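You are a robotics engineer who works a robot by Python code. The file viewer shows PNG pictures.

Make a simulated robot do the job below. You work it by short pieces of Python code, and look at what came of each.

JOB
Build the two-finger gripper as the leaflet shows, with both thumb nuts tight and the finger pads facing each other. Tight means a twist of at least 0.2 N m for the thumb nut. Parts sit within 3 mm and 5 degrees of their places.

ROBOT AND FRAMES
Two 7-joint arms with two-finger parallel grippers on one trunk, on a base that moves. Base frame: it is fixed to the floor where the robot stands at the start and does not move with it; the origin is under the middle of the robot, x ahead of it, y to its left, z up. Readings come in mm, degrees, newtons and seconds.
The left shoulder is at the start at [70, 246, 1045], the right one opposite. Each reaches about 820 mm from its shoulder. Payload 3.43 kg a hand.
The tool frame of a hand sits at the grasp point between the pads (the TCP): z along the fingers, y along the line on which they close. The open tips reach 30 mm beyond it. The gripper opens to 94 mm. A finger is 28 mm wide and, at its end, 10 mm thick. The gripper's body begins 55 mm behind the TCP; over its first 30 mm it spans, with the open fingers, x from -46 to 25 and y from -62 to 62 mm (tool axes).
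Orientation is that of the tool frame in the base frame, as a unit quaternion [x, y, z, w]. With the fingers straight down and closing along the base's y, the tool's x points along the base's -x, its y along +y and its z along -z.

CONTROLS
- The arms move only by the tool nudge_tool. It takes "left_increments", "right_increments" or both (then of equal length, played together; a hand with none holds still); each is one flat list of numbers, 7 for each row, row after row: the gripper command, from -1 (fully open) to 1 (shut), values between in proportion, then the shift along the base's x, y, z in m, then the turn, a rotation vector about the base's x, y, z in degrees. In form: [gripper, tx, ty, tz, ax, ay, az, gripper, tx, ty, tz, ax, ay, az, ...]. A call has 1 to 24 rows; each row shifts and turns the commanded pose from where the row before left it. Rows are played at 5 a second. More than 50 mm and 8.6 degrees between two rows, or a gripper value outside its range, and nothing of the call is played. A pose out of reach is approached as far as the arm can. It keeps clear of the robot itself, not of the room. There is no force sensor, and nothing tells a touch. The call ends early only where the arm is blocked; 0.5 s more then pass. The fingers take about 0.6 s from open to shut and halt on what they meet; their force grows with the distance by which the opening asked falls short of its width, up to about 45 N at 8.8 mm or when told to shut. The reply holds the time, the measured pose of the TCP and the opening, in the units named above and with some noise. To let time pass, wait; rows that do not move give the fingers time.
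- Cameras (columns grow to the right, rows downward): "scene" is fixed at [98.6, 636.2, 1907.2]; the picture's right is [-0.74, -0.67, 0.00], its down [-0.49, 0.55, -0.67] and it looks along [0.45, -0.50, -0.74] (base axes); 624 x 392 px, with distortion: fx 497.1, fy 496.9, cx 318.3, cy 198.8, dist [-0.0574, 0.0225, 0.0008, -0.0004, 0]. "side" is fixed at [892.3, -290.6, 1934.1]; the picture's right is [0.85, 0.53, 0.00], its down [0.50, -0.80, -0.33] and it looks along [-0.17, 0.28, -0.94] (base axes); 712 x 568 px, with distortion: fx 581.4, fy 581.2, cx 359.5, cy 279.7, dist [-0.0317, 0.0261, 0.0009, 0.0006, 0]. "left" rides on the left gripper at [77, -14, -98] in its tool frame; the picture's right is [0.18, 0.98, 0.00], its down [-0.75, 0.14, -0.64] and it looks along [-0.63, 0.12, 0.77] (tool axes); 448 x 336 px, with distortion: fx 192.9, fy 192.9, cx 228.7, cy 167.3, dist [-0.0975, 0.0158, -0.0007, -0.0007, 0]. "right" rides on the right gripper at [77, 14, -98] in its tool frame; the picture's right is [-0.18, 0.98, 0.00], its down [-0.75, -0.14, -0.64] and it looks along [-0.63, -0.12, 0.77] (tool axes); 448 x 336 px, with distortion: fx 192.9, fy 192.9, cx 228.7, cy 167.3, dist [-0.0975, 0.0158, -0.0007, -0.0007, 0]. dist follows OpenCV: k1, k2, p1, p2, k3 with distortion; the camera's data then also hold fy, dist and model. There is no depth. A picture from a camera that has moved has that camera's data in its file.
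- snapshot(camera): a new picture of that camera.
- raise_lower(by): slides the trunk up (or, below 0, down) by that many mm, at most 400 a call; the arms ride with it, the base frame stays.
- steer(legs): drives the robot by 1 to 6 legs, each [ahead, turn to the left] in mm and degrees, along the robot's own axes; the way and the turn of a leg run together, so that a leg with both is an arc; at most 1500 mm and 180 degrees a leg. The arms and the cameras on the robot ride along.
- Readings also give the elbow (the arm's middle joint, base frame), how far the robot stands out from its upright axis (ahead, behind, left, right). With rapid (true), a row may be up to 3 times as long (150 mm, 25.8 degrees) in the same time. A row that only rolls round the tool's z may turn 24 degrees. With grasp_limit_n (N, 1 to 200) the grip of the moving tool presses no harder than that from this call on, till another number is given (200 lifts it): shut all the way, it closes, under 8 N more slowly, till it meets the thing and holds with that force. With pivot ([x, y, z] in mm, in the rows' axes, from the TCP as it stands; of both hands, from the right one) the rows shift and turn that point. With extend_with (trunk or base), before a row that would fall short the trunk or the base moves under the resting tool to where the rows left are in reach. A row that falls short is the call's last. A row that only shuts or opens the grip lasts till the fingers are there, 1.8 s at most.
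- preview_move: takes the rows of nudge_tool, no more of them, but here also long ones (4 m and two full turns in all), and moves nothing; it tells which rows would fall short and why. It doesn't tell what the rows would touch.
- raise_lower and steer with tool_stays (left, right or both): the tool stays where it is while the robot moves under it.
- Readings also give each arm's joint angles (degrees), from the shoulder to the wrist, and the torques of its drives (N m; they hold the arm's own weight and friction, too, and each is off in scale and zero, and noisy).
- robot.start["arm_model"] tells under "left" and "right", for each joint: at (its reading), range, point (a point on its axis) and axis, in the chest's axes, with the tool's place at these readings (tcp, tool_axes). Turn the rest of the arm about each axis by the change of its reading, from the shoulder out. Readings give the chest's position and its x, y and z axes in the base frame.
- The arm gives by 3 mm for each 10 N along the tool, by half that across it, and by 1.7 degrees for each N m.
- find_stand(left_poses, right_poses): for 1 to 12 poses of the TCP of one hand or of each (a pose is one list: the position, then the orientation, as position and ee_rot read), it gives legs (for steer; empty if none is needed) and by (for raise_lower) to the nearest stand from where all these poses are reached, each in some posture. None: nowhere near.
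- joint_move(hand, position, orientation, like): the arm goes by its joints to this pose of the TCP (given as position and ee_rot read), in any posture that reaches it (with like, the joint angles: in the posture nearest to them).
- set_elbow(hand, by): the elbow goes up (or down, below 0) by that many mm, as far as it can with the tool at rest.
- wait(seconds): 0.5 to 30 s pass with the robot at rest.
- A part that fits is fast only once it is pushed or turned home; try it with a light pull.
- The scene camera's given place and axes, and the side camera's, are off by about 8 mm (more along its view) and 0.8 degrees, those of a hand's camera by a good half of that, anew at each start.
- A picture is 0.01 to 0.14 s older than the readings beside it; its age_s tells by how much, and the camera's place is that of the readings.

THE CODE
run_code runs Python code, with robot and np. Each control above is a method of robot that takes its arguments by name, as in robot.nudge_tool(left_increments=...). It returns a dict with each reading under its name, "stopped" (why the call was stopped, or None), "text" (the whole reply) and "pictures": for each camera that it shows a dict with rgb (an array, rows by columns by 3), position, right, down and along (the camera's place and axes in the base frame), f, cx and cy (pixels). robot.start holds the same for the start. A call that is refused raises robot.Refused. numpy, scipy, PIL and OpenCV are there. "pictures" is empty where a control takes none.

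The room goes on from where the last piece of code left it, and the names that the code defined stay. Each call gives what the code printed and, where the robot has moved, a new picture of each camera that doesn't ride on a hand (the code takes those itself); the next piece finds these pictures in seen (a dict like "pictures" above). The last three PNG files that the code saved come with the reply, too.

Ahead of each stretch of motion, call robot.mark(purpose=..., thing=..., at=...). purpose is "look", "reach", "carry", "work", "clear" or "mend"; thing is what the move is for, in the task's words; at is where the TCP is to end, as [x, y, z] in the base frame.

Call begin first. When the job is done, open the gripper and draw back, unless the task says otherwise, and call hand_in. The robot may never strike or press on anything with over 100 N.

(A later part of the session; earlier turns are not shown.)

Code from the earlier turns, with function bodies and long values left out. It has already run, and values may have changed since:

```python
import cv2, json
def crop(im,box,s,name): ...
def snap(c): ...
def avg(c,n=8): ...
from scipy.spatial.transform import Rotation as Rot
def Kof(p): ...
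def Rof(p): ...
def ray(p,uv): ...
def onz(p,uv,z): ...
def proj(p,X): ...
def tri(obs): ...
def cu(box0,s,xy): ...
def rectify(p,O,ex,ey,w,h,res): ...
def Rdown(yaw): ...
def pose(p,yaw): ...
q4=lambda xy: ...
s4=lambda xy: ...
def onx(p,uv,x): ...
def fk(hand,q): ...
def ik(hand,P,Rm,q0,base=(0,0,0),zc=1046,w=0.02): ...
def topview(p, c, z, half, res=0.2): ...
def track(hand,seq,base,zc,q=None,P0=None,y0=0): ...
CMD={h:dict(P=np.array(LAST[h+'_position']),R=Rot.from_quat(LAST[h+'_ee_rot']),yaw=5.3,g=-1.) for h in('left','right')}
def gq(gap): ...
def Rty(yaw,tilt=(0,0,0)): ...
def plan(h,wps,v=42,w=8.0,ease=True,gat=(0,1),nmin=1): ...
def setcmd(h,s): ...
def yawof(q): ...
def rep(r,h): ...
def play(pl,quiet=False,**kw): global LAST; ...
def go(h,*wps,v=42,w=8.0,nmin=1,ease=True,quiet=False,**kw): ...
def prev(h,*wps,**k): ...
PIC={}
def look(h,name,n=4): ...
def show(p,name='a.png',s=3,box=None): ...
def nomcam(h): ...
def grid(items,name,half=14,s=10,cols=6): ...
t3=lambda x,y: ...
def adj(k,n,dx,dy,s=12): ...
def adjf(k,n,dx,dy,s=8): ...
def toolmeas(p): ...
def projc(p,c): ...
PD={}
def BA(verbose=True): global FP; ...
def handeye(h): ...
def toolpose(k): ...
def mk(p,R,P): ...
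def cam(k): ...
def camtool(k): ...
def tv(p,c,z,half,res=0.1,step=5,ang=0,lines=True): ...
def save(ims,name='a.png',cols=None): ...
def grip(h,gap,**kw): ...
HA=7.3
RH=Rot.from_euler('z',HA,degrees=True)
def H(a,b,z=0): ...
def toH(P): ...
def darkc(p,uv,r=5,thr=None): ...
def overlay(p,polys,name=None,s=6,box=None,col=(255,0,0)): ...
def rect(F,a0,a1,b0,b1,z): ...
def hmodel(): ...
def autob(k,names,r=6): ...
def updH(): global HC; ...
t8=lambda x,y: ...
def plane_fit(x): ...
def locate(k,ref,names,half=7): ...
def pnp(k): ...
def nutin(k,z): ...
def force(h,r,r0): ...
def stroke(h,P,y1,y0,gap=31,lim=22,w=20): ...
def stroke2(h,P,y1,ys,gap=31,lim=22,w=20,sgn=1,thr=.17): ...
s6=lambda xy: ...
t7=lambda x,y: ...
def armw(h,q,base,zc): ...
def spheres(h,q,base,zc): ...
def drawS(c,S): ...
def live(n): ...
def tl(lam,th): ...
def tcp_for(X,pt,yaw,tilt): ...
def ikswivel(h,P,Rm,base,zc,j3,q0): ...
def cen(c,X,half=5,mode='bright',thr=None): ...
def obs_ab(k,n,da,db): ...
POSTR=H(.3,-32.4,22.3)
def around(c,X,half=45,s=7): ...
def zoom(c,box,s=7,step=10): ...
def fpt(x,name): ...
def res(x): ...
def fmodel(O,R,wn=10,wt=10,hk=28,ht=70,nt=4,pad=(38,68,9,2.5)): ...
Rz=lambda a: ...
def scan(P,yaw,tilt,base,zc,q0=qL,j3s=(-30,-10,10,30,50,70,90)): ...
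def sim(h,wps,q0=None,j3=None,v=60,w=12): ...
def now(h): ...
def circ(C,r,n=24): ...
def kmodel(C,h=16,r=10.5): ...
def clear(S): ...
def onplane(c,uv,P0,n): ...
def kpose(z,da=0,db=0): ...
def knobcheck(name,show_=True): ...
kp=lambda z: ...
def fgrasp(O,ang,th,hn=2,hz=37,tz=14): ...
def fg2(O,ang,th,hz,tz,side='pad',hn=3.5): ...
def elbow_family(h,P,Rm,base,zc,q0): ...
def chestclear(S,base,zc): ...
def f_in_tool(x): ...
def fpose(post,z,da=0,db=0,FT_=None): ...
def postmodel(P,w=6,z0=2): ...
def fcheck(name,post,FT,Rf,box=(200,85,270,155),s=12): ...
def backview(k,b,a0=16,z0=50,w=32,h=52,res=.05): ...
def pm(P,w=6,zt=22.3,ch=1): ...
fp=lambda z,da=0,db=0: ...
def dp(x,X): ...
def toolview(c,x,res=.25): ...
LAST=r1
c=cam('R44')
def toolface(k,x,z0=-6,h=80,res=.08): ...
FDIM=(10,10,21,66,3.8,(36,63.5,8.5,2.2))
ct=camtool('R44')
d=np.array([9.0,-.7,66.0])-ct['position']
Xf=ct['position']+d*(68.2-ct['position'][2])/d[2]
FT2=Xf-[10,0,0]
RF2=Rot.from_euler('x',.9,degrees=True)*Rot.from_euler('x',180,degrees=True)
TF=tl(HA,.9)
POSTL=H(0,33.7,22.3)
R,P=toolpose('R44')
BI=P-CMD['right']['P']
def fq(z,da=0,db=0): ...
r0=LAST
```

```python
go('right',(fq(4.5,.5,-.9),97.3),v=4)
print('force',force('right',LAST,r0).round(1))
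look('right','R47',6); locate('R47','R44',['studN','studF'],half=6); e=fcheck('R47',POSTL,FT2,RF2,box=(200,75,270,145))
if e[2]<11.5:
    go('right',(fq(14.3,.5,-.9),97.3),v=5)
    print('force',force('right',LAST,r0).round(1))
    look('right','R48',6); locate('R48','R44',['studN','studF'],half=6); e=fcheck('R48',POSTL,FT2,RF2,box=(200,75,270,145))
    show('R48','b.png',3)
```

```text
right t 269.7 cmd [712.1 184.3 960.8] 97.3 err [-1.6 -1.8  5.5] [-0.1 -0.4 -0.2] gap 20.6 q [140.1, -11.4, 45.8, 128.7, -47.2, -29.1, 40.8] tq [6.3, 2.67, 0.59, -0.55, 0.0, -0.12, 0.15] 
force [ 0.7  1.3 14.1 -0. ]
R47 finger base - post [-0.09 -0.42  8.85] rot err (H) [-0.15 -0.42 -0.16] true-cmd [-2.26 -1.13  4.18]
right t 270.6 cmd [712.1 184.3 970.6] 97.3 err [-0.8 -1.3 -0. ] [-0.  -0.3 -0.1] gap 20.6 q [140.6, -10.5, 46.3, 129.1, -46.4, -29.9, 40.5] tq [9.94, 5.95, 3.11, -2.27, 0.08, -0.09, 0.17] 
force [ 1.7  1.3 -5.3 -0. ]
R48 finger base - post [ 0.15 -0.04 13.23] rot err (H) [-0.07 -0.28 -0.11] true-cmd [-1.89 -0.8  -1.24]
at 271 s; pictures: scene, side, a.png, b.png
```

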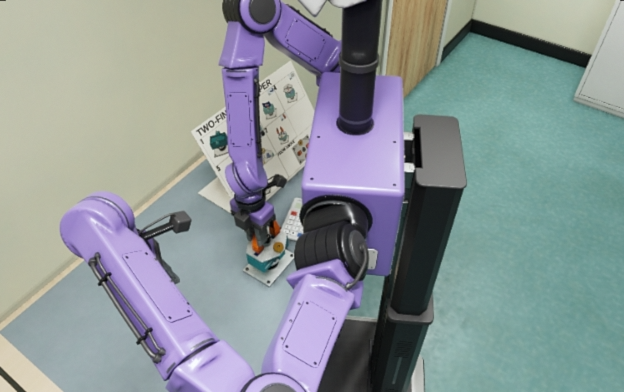

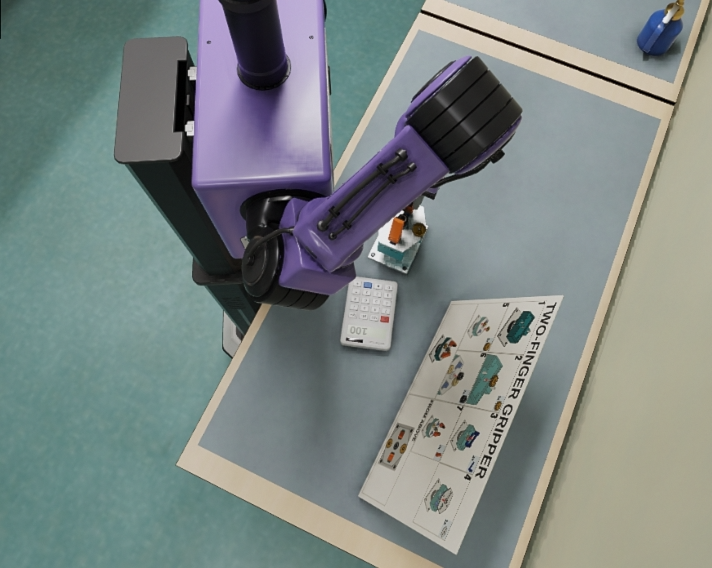

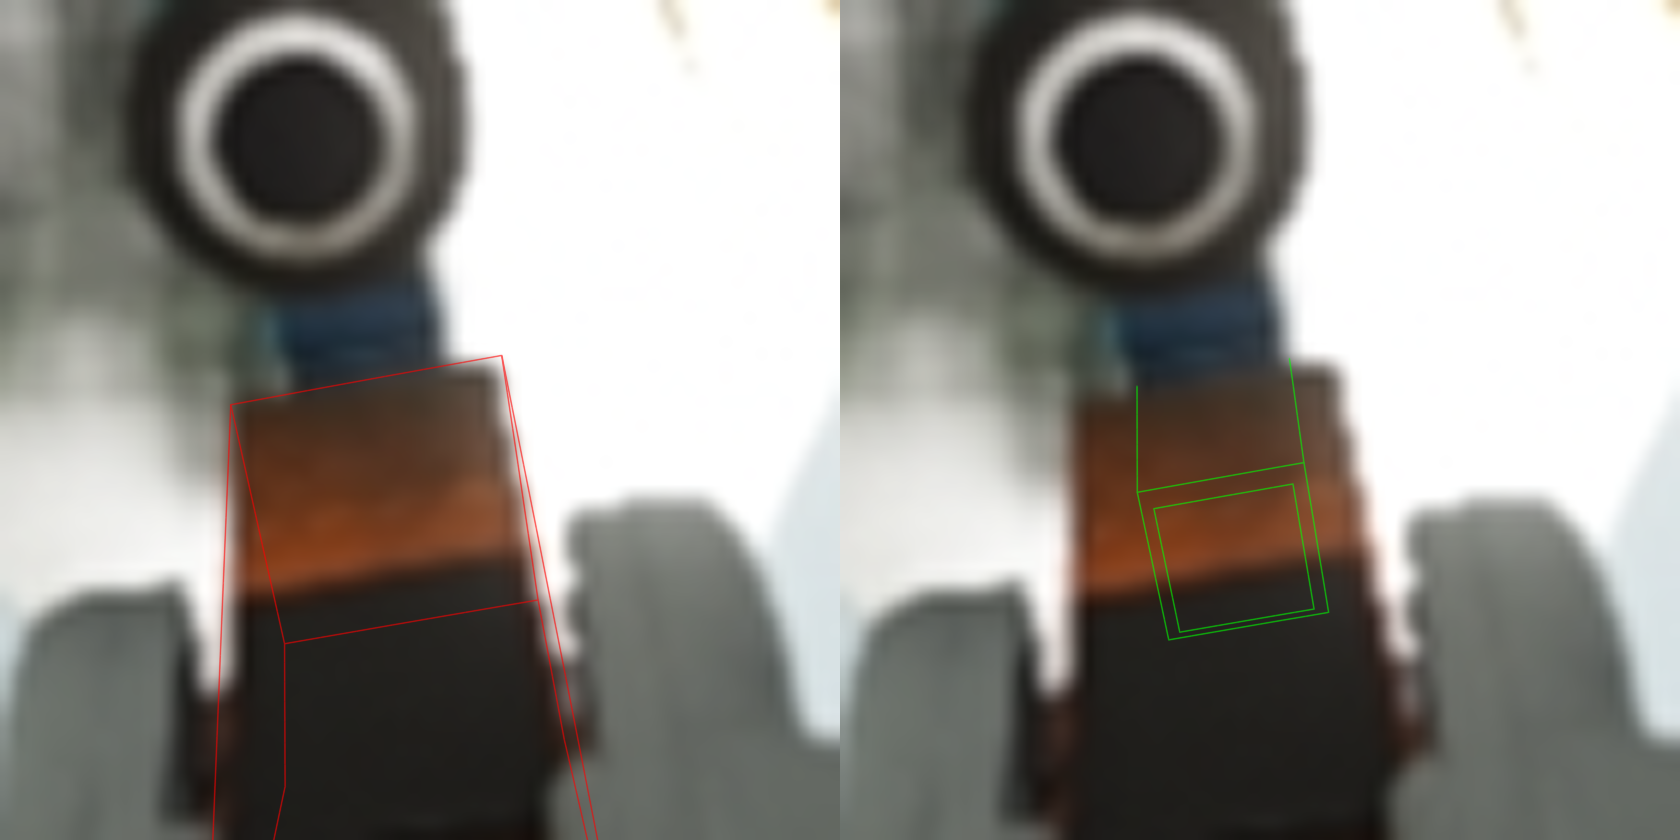

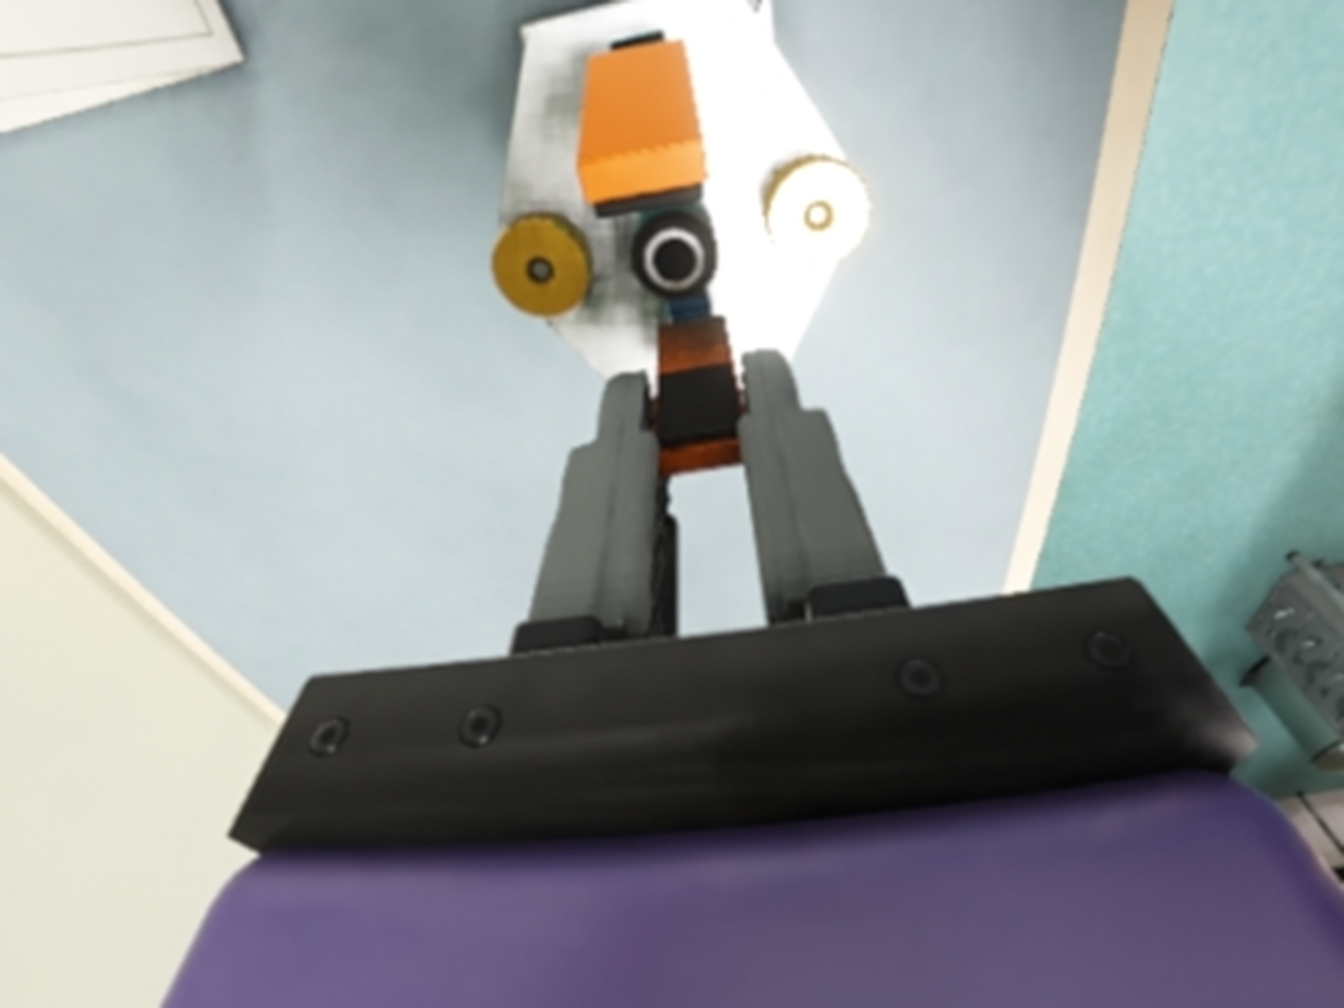

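```python
go('right',(fq(0.7,.6,-1.0),97.3),v=4)
print('force',force('right',LAST,r0).round(1))
look('right','R49',6); locate('R49','R44',['studN','studF'],half=6); e=fcheck('R49',POSTL,FT2,RF2,box=(200,75,270,145))
go('right',(fq(12.8,.6,-1.1),97.3),v=5)
print('force',force('right',LAST,r0).round(1))
look('right','R50',6); locate('R50','R44',['studN','studF'],half=6); e=fcheck('R50',POSTL,FT2,RF2,box=(200,75,270,145))
save([zoom(cam(k),(195,40,265,165),7) for k in ('R47','R49','R50')],'b.png')
```

```text
right t 272.0 cmd [712.2 184.2 957. ] 97.3 err [-0.4 -1.   8.5] [-0.2 -0.6 -0.1] gap 20.6 q [140.2, -11.8, 45.7, 128.6, -46.9, -28.9, 40.6] tq [4.17, 1.87, 0.39, -1.49, -0.07, 0.43, 0.1] 
force [-0.5 -2.6 23.9 -0. ]
R49 finger base - post [-0.27 -1.43  8.12] rot err (H) [-0.24 -0.54 -0.06] true-cmd [-2.58 -1.99  7.25]
right t 273.2 cmd [712.2 184.1 969.1] 97.3 err [-2.2 -0.5 -0.8] [-0.2 -0.3 -0.1] gap 20.6 q [140.7, -11.0, 46.2, 129.0, -46.3, -29.4, 40.3] tq [10.03, 6.1, 3.0, -2.69, 0.11, -0.09, 0.13] 
force [ 1.4  1.1 -5.8 -0. ]
R50 finger base - post [-0.44 -0.42 11.18] rot err (H) [-0.24 -0.3  -0.06] true-cmd [-2.6  -0.88 -1.78]
at 273 s; pictures: scene, side, a.png, b.png
```

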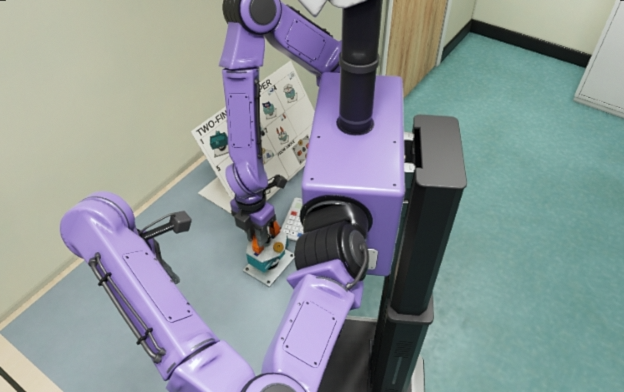

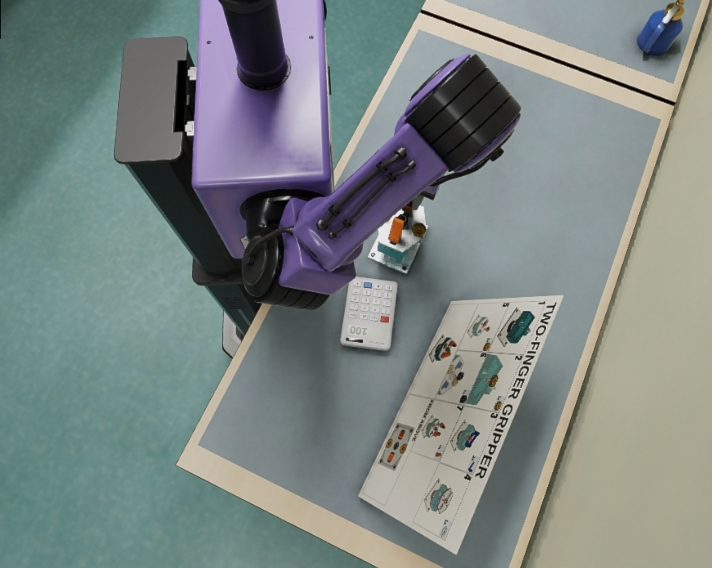

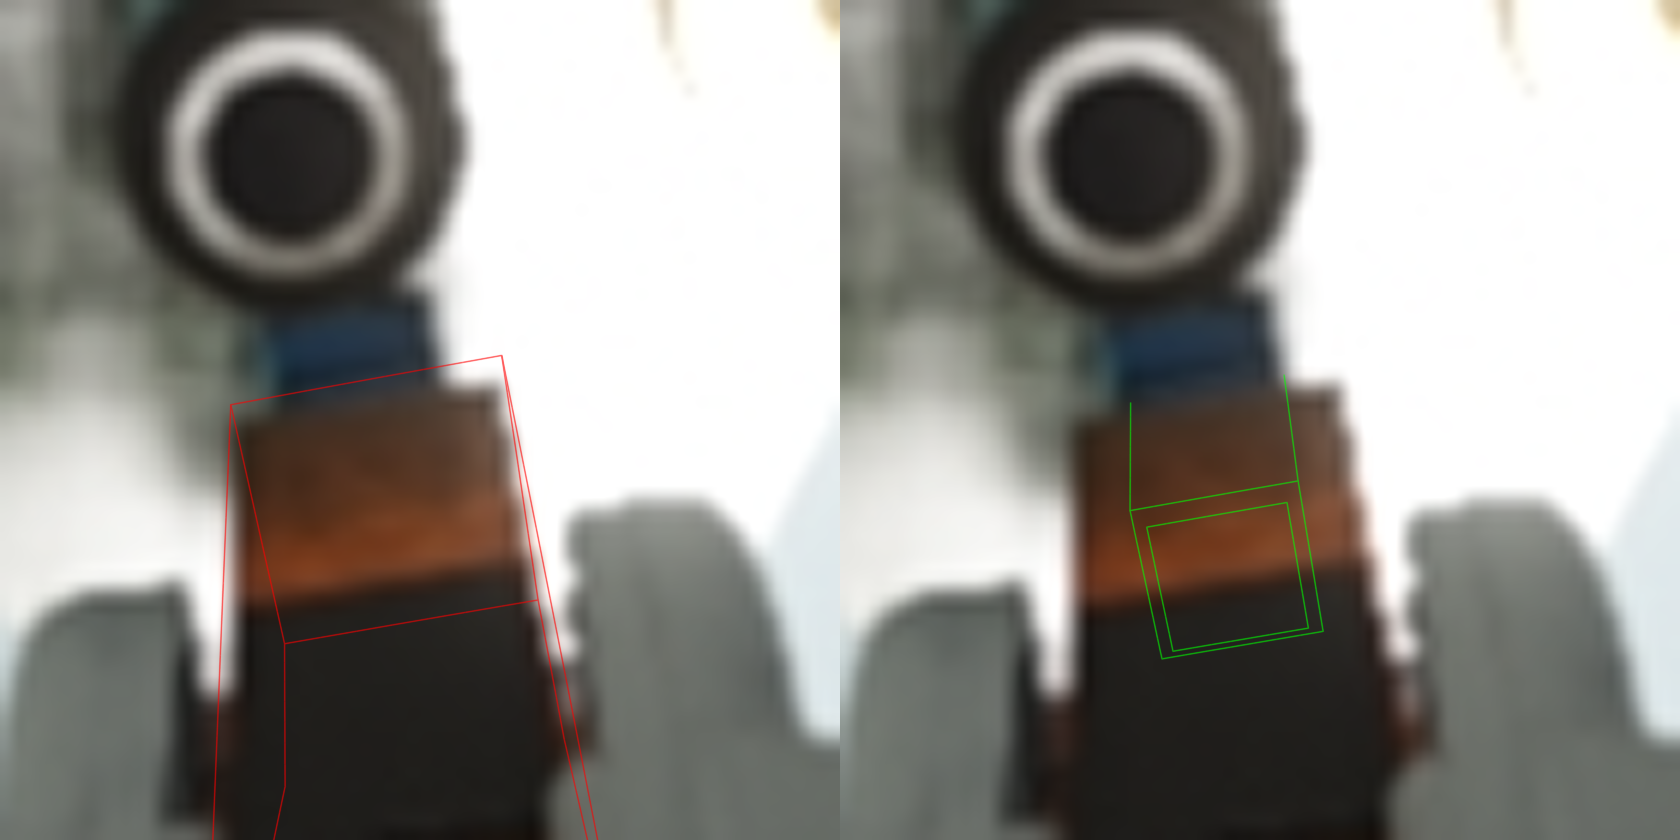

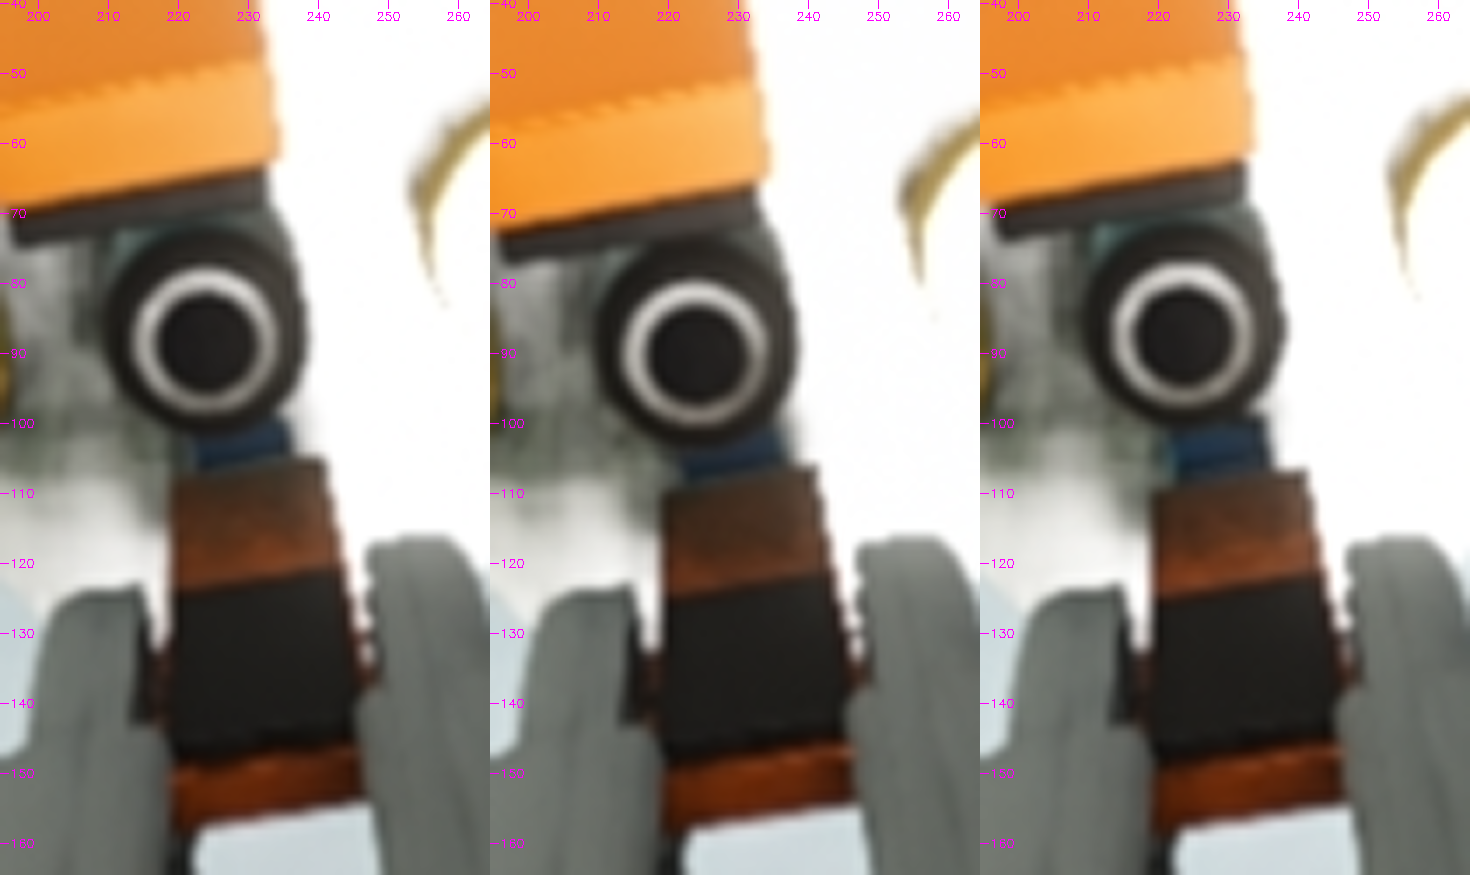

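```python
ks=['R44','R45','R47','R48','R49','R50']
save([tv(cam(k),POSTR,H(0,0,76)[2],14,.05,step=2,ang=HA) for k in ks],'a.png',3)
save([toolface(k,8.1) for k in ('R44','R47','R49','R50')],'b.png')
for k in ks: print(k,toH(toolpose(k)[1]).round(2),toH(toolmeas(PIC[k])[1]).round(2),PIC[k]['res'])
```

```text
R44 [ -0.84  32.08 129.22] [ -0.33  33.1  129.61] {'studN': [-0.1, -0.2], 'studF': [0.2, -0.0]}
R45 [-0.66 32.45 96.11] [-0.6  33.28 96.69] {'studN': [-0.2, -0.0], 'studF': [0.1, -0.1]}
R47 [-0.35 31.57 77.06] [-0.09 31.82 77.81] {'studN': [-0.2, -0.1], 'studF': [0.2, -0.0]}
R48 [ 0.06 31.85 81.44] [ 1.02 31.99 82.25] {'studN': [-0.1, 0.0], 'studF': [0.3, -0.2]}
R49 [-0.68 30.65 76.33] [ 1.22 31.86 77.13] {'studN': [-0.0, -0.1], 'studF': [0.2, -0.1]}
R50 [-0.55 31.66 79.4 ] [-0.06 32.24 80.15] {'studN': [-0.1, 0.0], 'studF': [0.2, -0.2]}
at 273 s; pictures: a.png, b.png
```

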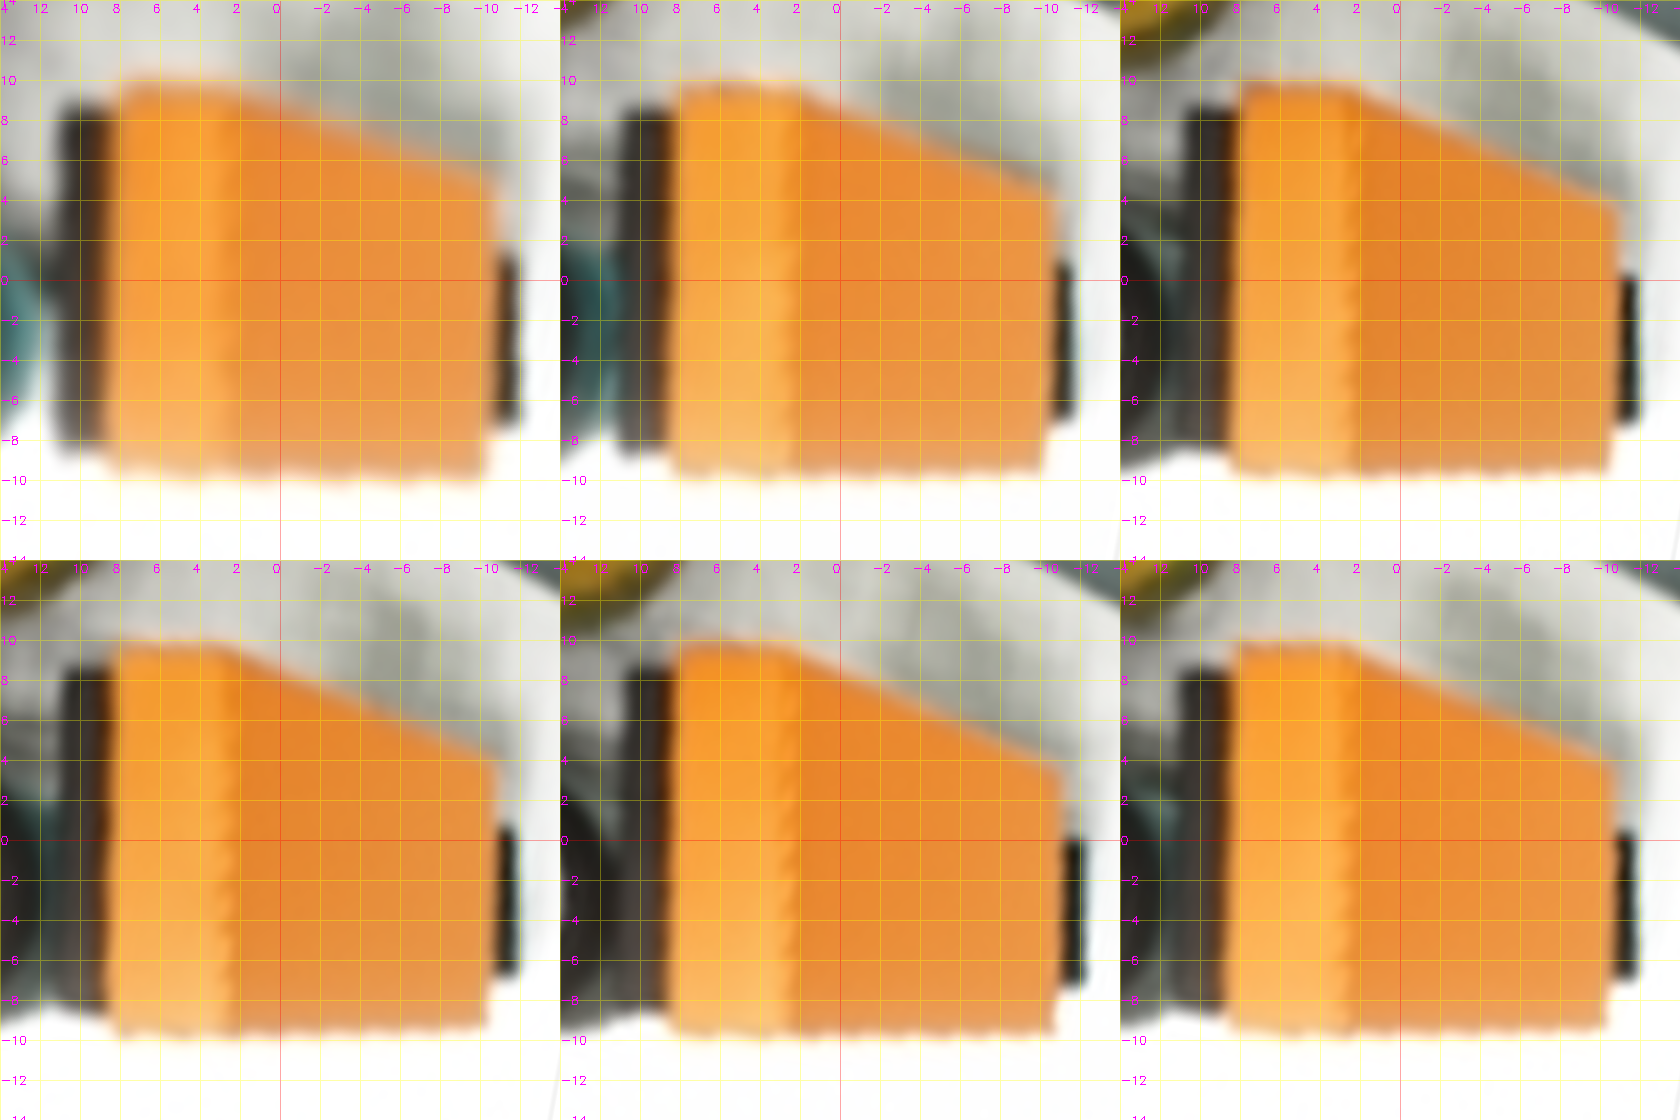

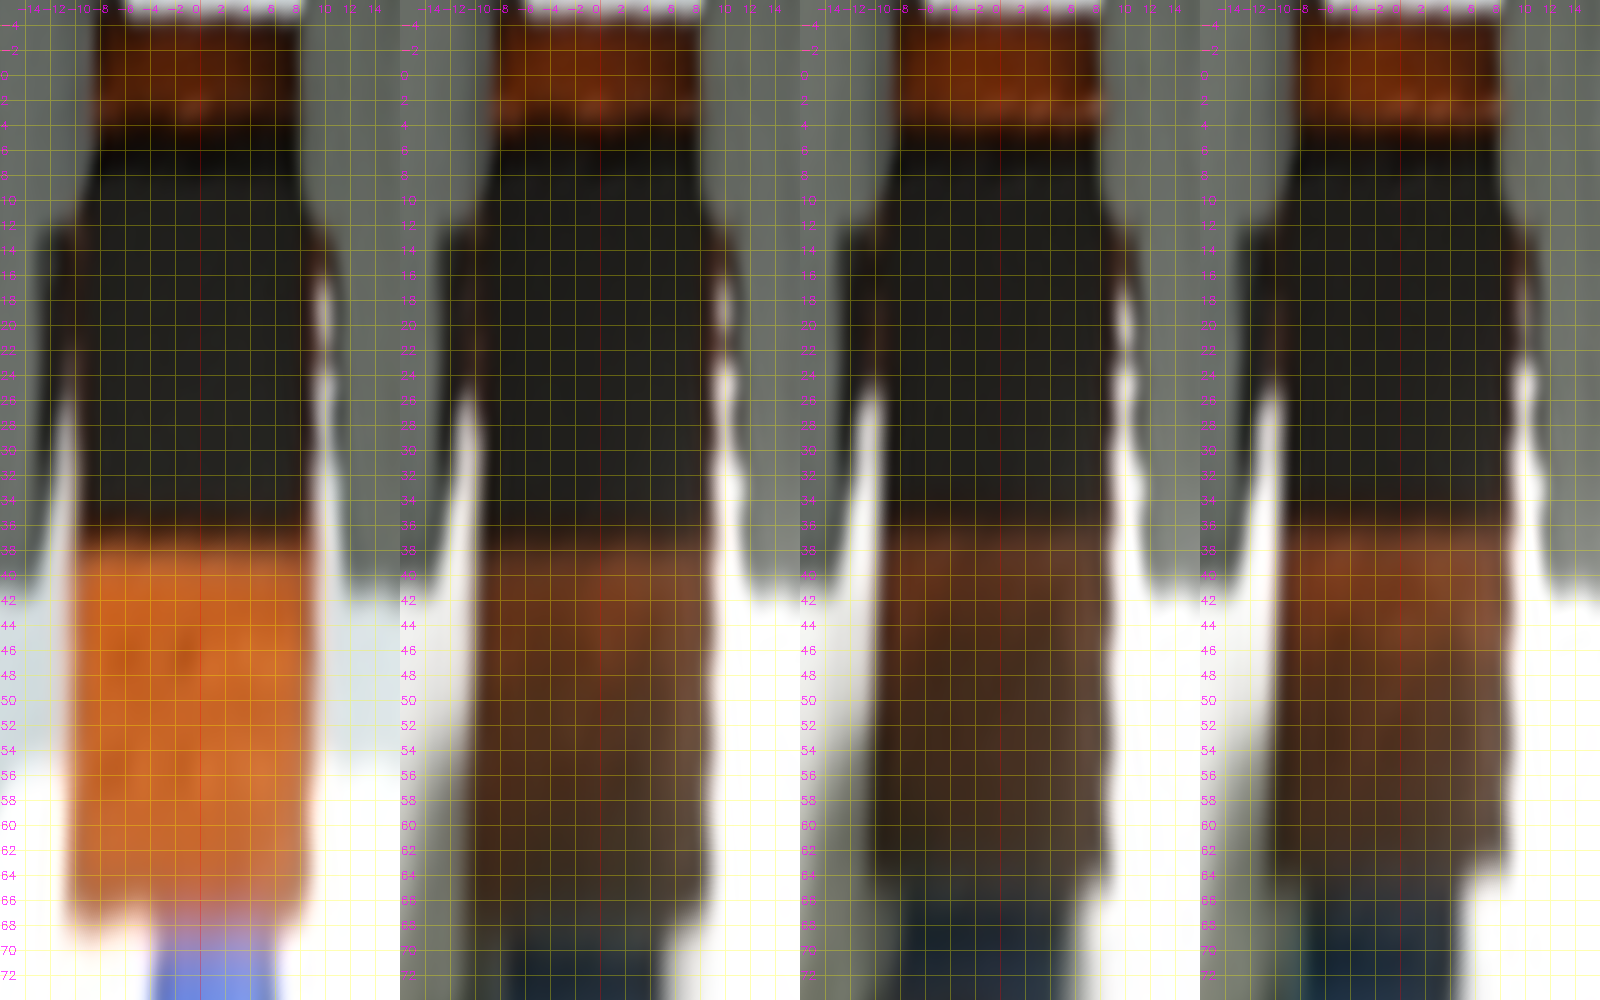

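```python
robot.mark(purpose='mend',thing='finger',at=H(0,33,56).round().tolist())
go('right',(fq(10.6,.8,-.8),97.3),(fq(10.6,.8,-.8),97.3,28),v=5,nmin=2,quiet=True)
BI2=np.array([-2.0,-1.3,-1.5]); TV=tl(HA,.3)
hq=lambda z,a=0,b=33.0: H(a,b,z)-BI2
go('right',(hq(56.5),97.3,28,TV),v=10)
look('right','R51',6); locate('R51','R44',['studN','studF'],half=6)
R,P=toolpose('R51'); print(toH(P).round(2),RH.inv().apply(np.degrees((R*Rty(97.3).inv()).as_rotvec())).round(2),PIC['R51']['res'])
c=cam('R51'); show('R51','b.png',3)
M=fmodel(H(0.2,33.7,10),Rz(HA-90),*FDIM)
save([overlay(c,M,None,8,(185,95,285,215)),zoom(c,(185,95,285,215),8,5)],'a.png')
```

```text
right t 275.4 cmd [712.  185.9 945.9] 97.3 err [-2.8 -0.9 -0.4] [-0.1  0.1 -0.2] gap 28.3 q [138.1, -14.9, 44.1, 127.3, -51.3, -25.9, 43.5] tq [9.56, 5.57, 2.91, -1.98, -0.05, 0.04, 0.17] 
[ 0.01 33.6  56.82] [ 0.    0.31 -0.18] {'studN': [-0.1, -0.1], 'studF': [0.1, -0.0]}
at 275 s; pictures: scene, side, b.png, a.png
```

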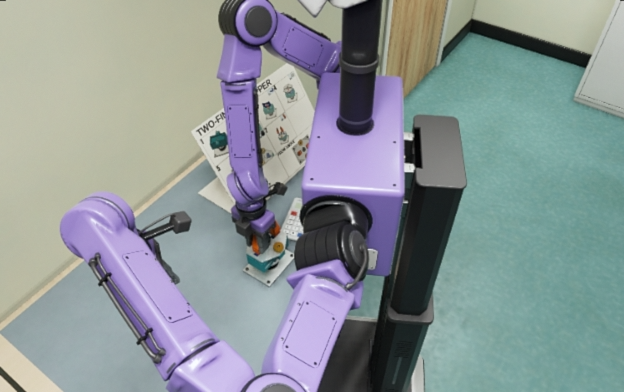

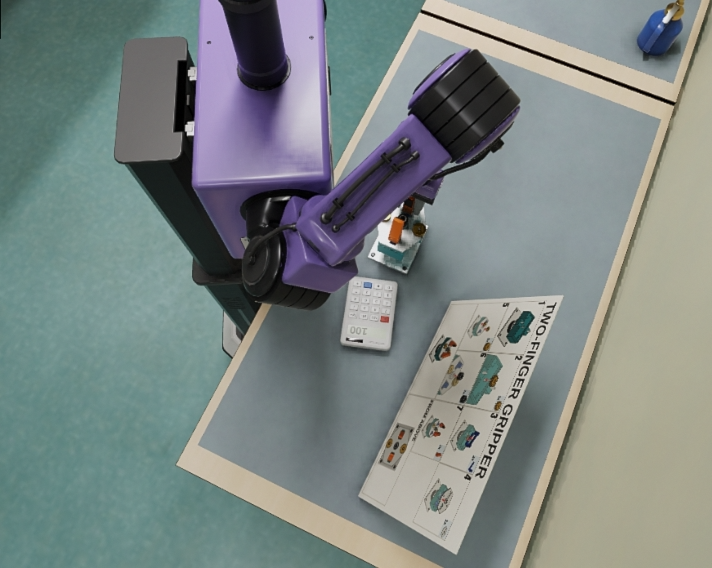

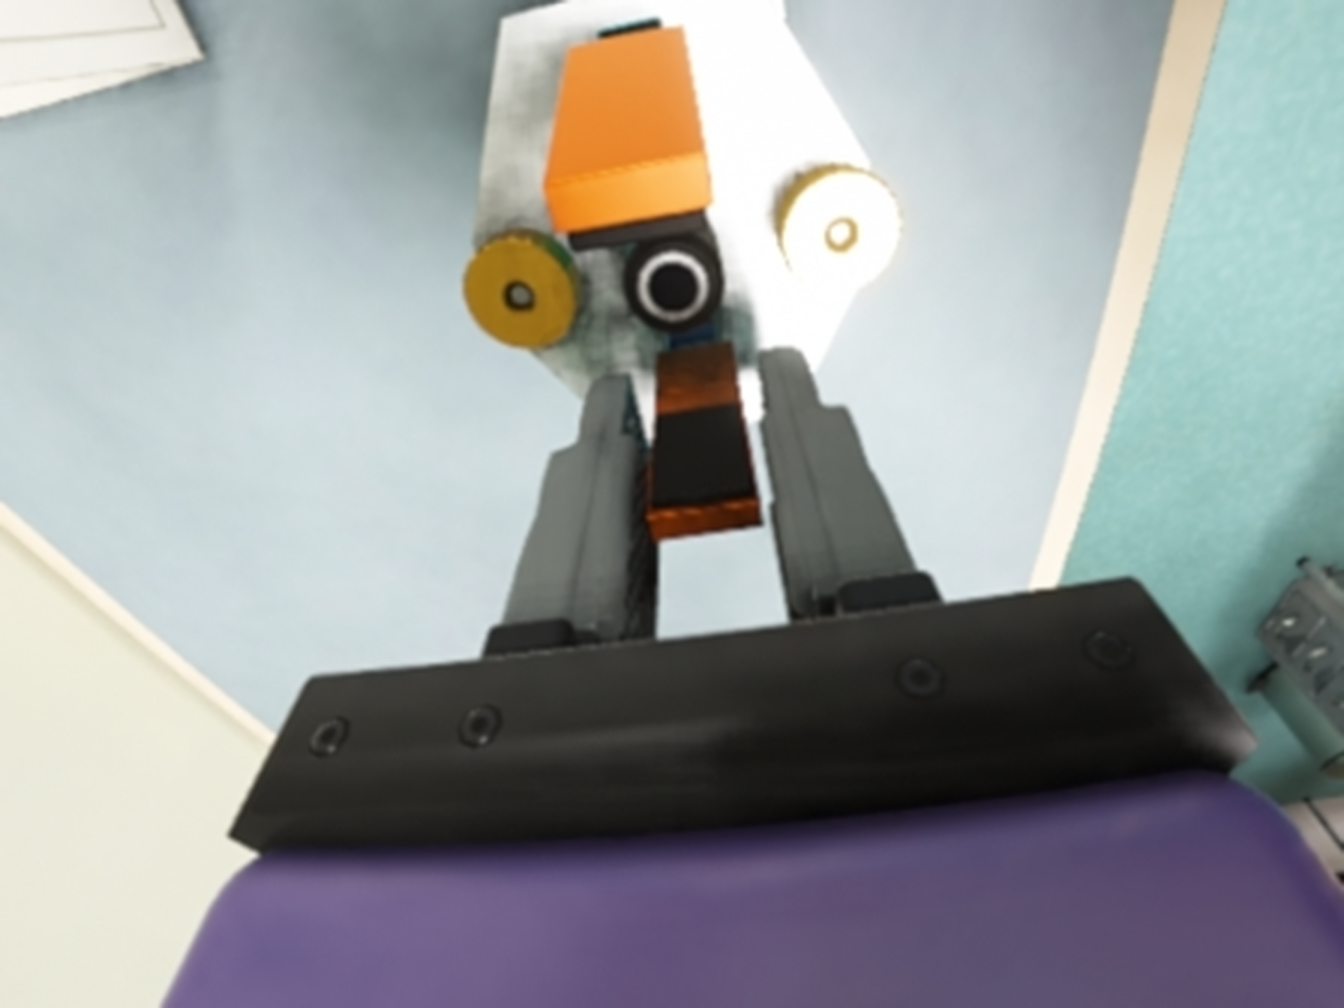

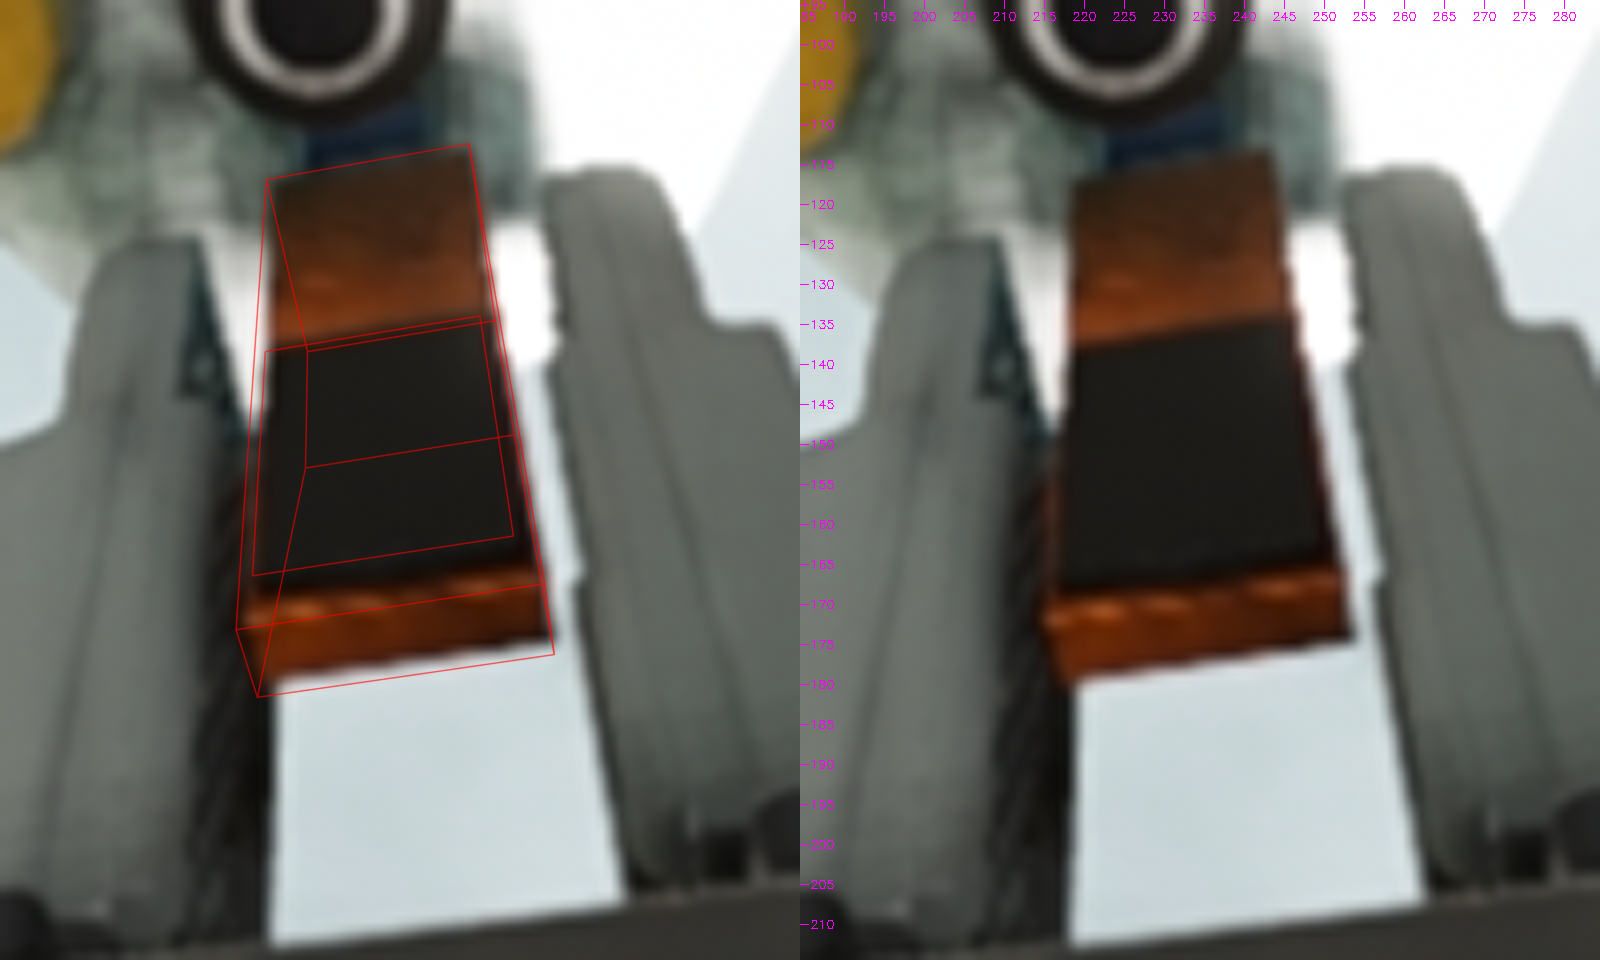

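```python
robot.mark(purpose='work',thing='finger',at=H(0,33.6,56).round().tolist())
def st(name):
    look('right',name,6); locate(name,'R44',['studN','studF'],half=6); R,P=toolpose(name)
    print(name,'TCP',toH(P).round(2),'raw',toH(toolmeas(PIC[name])[1]).round(2),'rot',RH.inv().apply(np.degrees((R*Rty(97.3).inv()).as_rotvec())).round(2),'true-cmd',RH.inv().apply(P-CMD['right']['P']).round(2),'F',force('right',LAST,r0).round(1),'gap',LAST['right_finger_gap'])
r0=LAST; Pg=CMD['right']['P'].copy()
grip('right',0,grasp_limit_n=45,quiet=True); st('R52')
go('right',(Pg-[0,0,10],97.3),v=3.5,quiet=True); st('R53')
go('right',(Pg+[0,0,3],97.3),v=5,quiet=True); st('R54')
save([zoom(cam(k),(190,60,270,190),6) for k in ('R51','R52','R53','R54')],'a.png')
```

```text
R52 TCP [-0.23 33.49 56.95] raw [ 0.07 34.29 57.59] rot [ 0.06  0.21 -0.07] true-cmd [-2.38 -0.54 -1.05] F [-0.5  0.1 -0.6  0.1] gap 21.2
R53 TCP [-0.78 33.43 56.41] raw [-1.25 34.11 57.26] rot [ 0.06 -0.36 -0.06] true-cmd [-2.93 -0.61  8.41] F [-0.3 -1.3 30.6  0.1] gap 21.2
R54 TCP [ 0.15 33.12 57.35] raw [-0.07 33.46 58.57] rot [ 0.24  0.5  -0.05] true-cmd [-2.   -0.91 -3.65] F [-1.1  2.4 -6.2  0. ] gap 21.2
at 278 s; pictures: scene, side, a.png
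```

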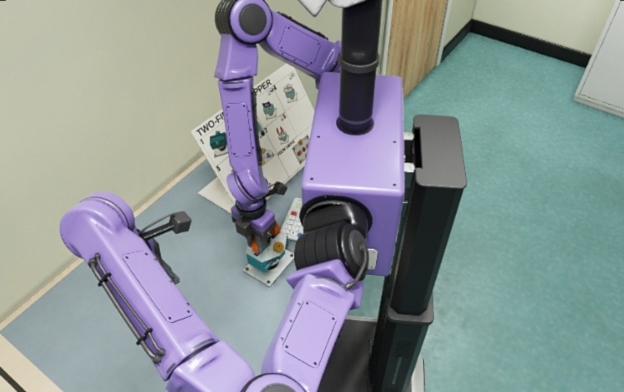

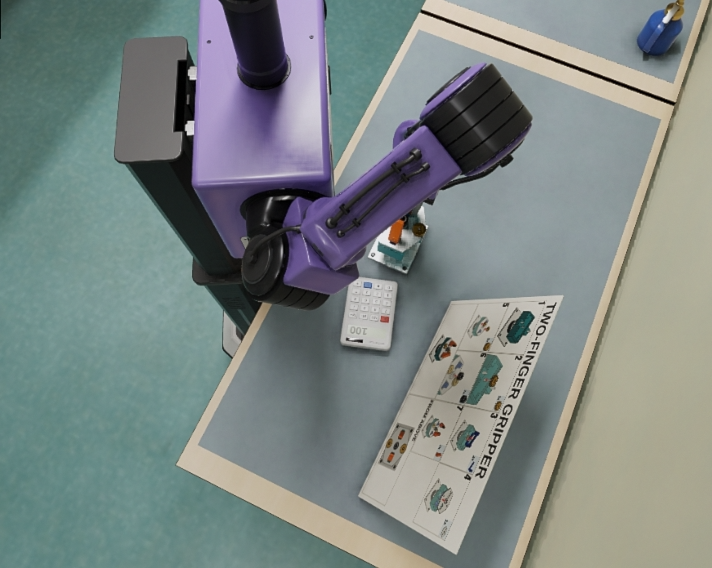

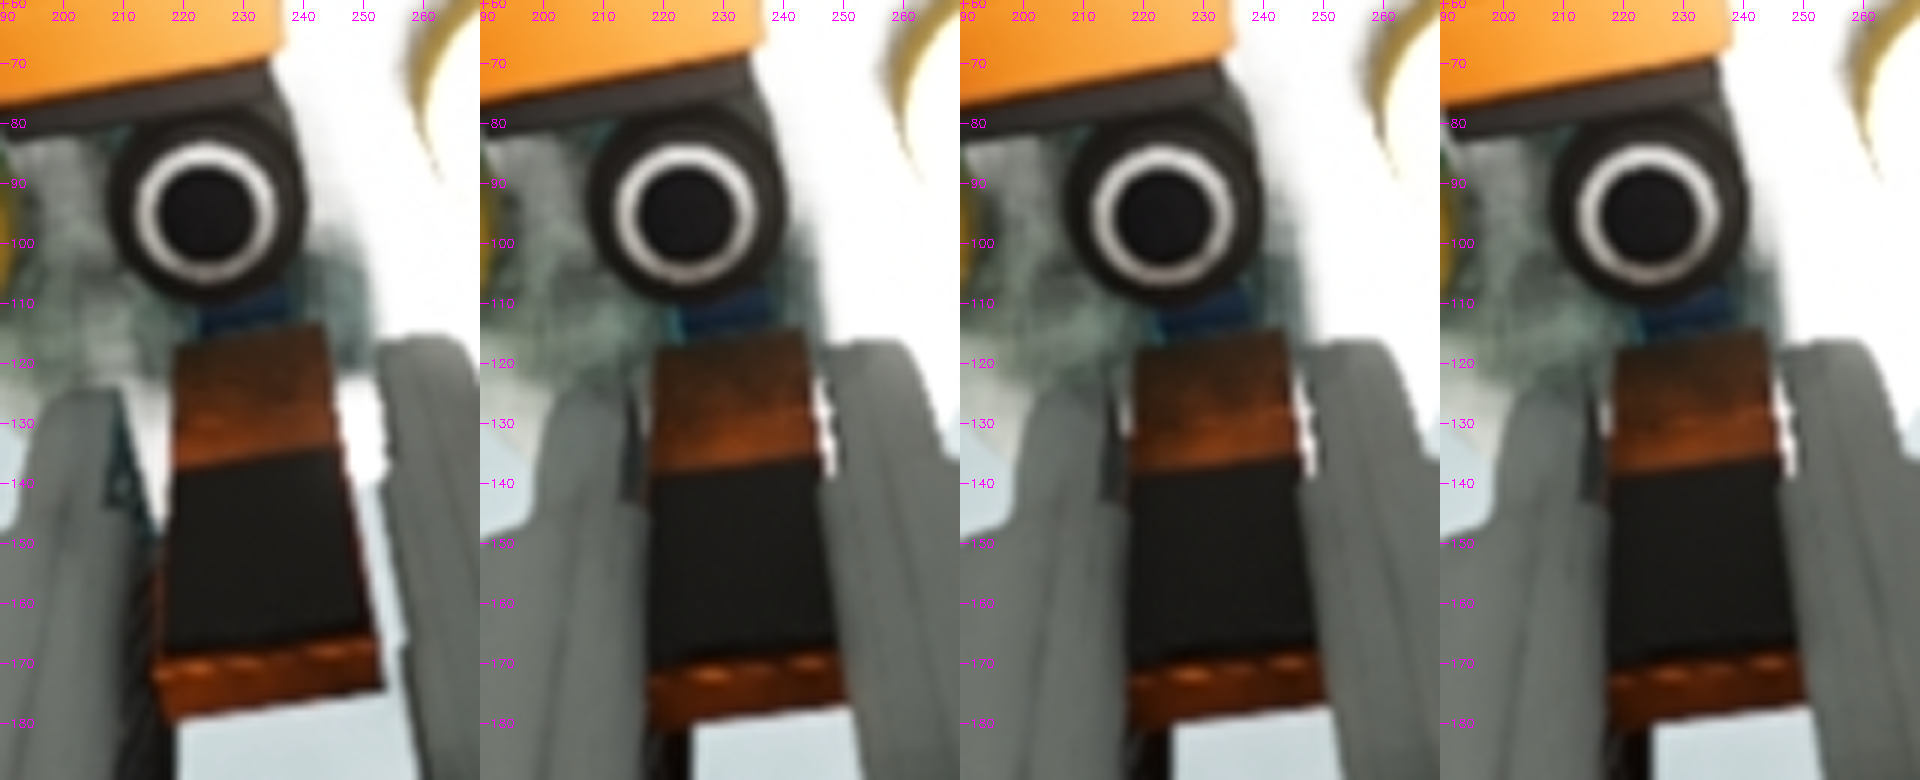

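```python
robot.mark(purpose='clear',thing='finger',at=[800,90,1140])
go('right',(Pg,97.3,36),quiet=True)
go('right',(Pg+[0,0,62],97.3,40),(Pg+[3,0,90],97.3,60),v=34)
st('R55'); c=cam('R55'); show('R55','b.png',3)
Ms=fmodel(H(0.2,33.6,10),Rz(HA-90),10,10,21,64.7,3.8,(36,62.5,8.5,2.2))+fmodel(H(0.2,-33.4,10),Rz(HA+90),10,10,21,64.7,3.8,(36,62.5,8.5,2.2))
overlay(c,Ms+kmodel(H(.6,.6,16.2),17,10.25),'a.png',9,(160,0,300,150))
save([tv(c,H(0,b),H(0,0,74.7)[2],14,.04,step=2,ang=HA) for b in (32.75,-32.75)],'c.png')
```

```text
right t 280.5 cmd [ 715.   185.9 1035.9] 97.3 err [-1.2 -0.6 -1.2] [-0.2 -0.2 -0.2] gap 60.4 q [143.1, 3.0, 53.8, 131.2, -40.1, -46.4, 42.1] tq [8.97, 4.86, 3.94, -3.55, 0.08, -0.07, 0.1] 
R55 TCP [  3.11  32.93 145.8 ] raw [  3.67  33.62 145.93] rot [-0.21  0.14 -0.16] true-cmd [-2.02 -0.73 -2.2 ] F [ 0.4 -0.9 -2.2 -0.1] gap 60.4
at 281 s; pictures: scene, side, b.png, a.png, c.png
```

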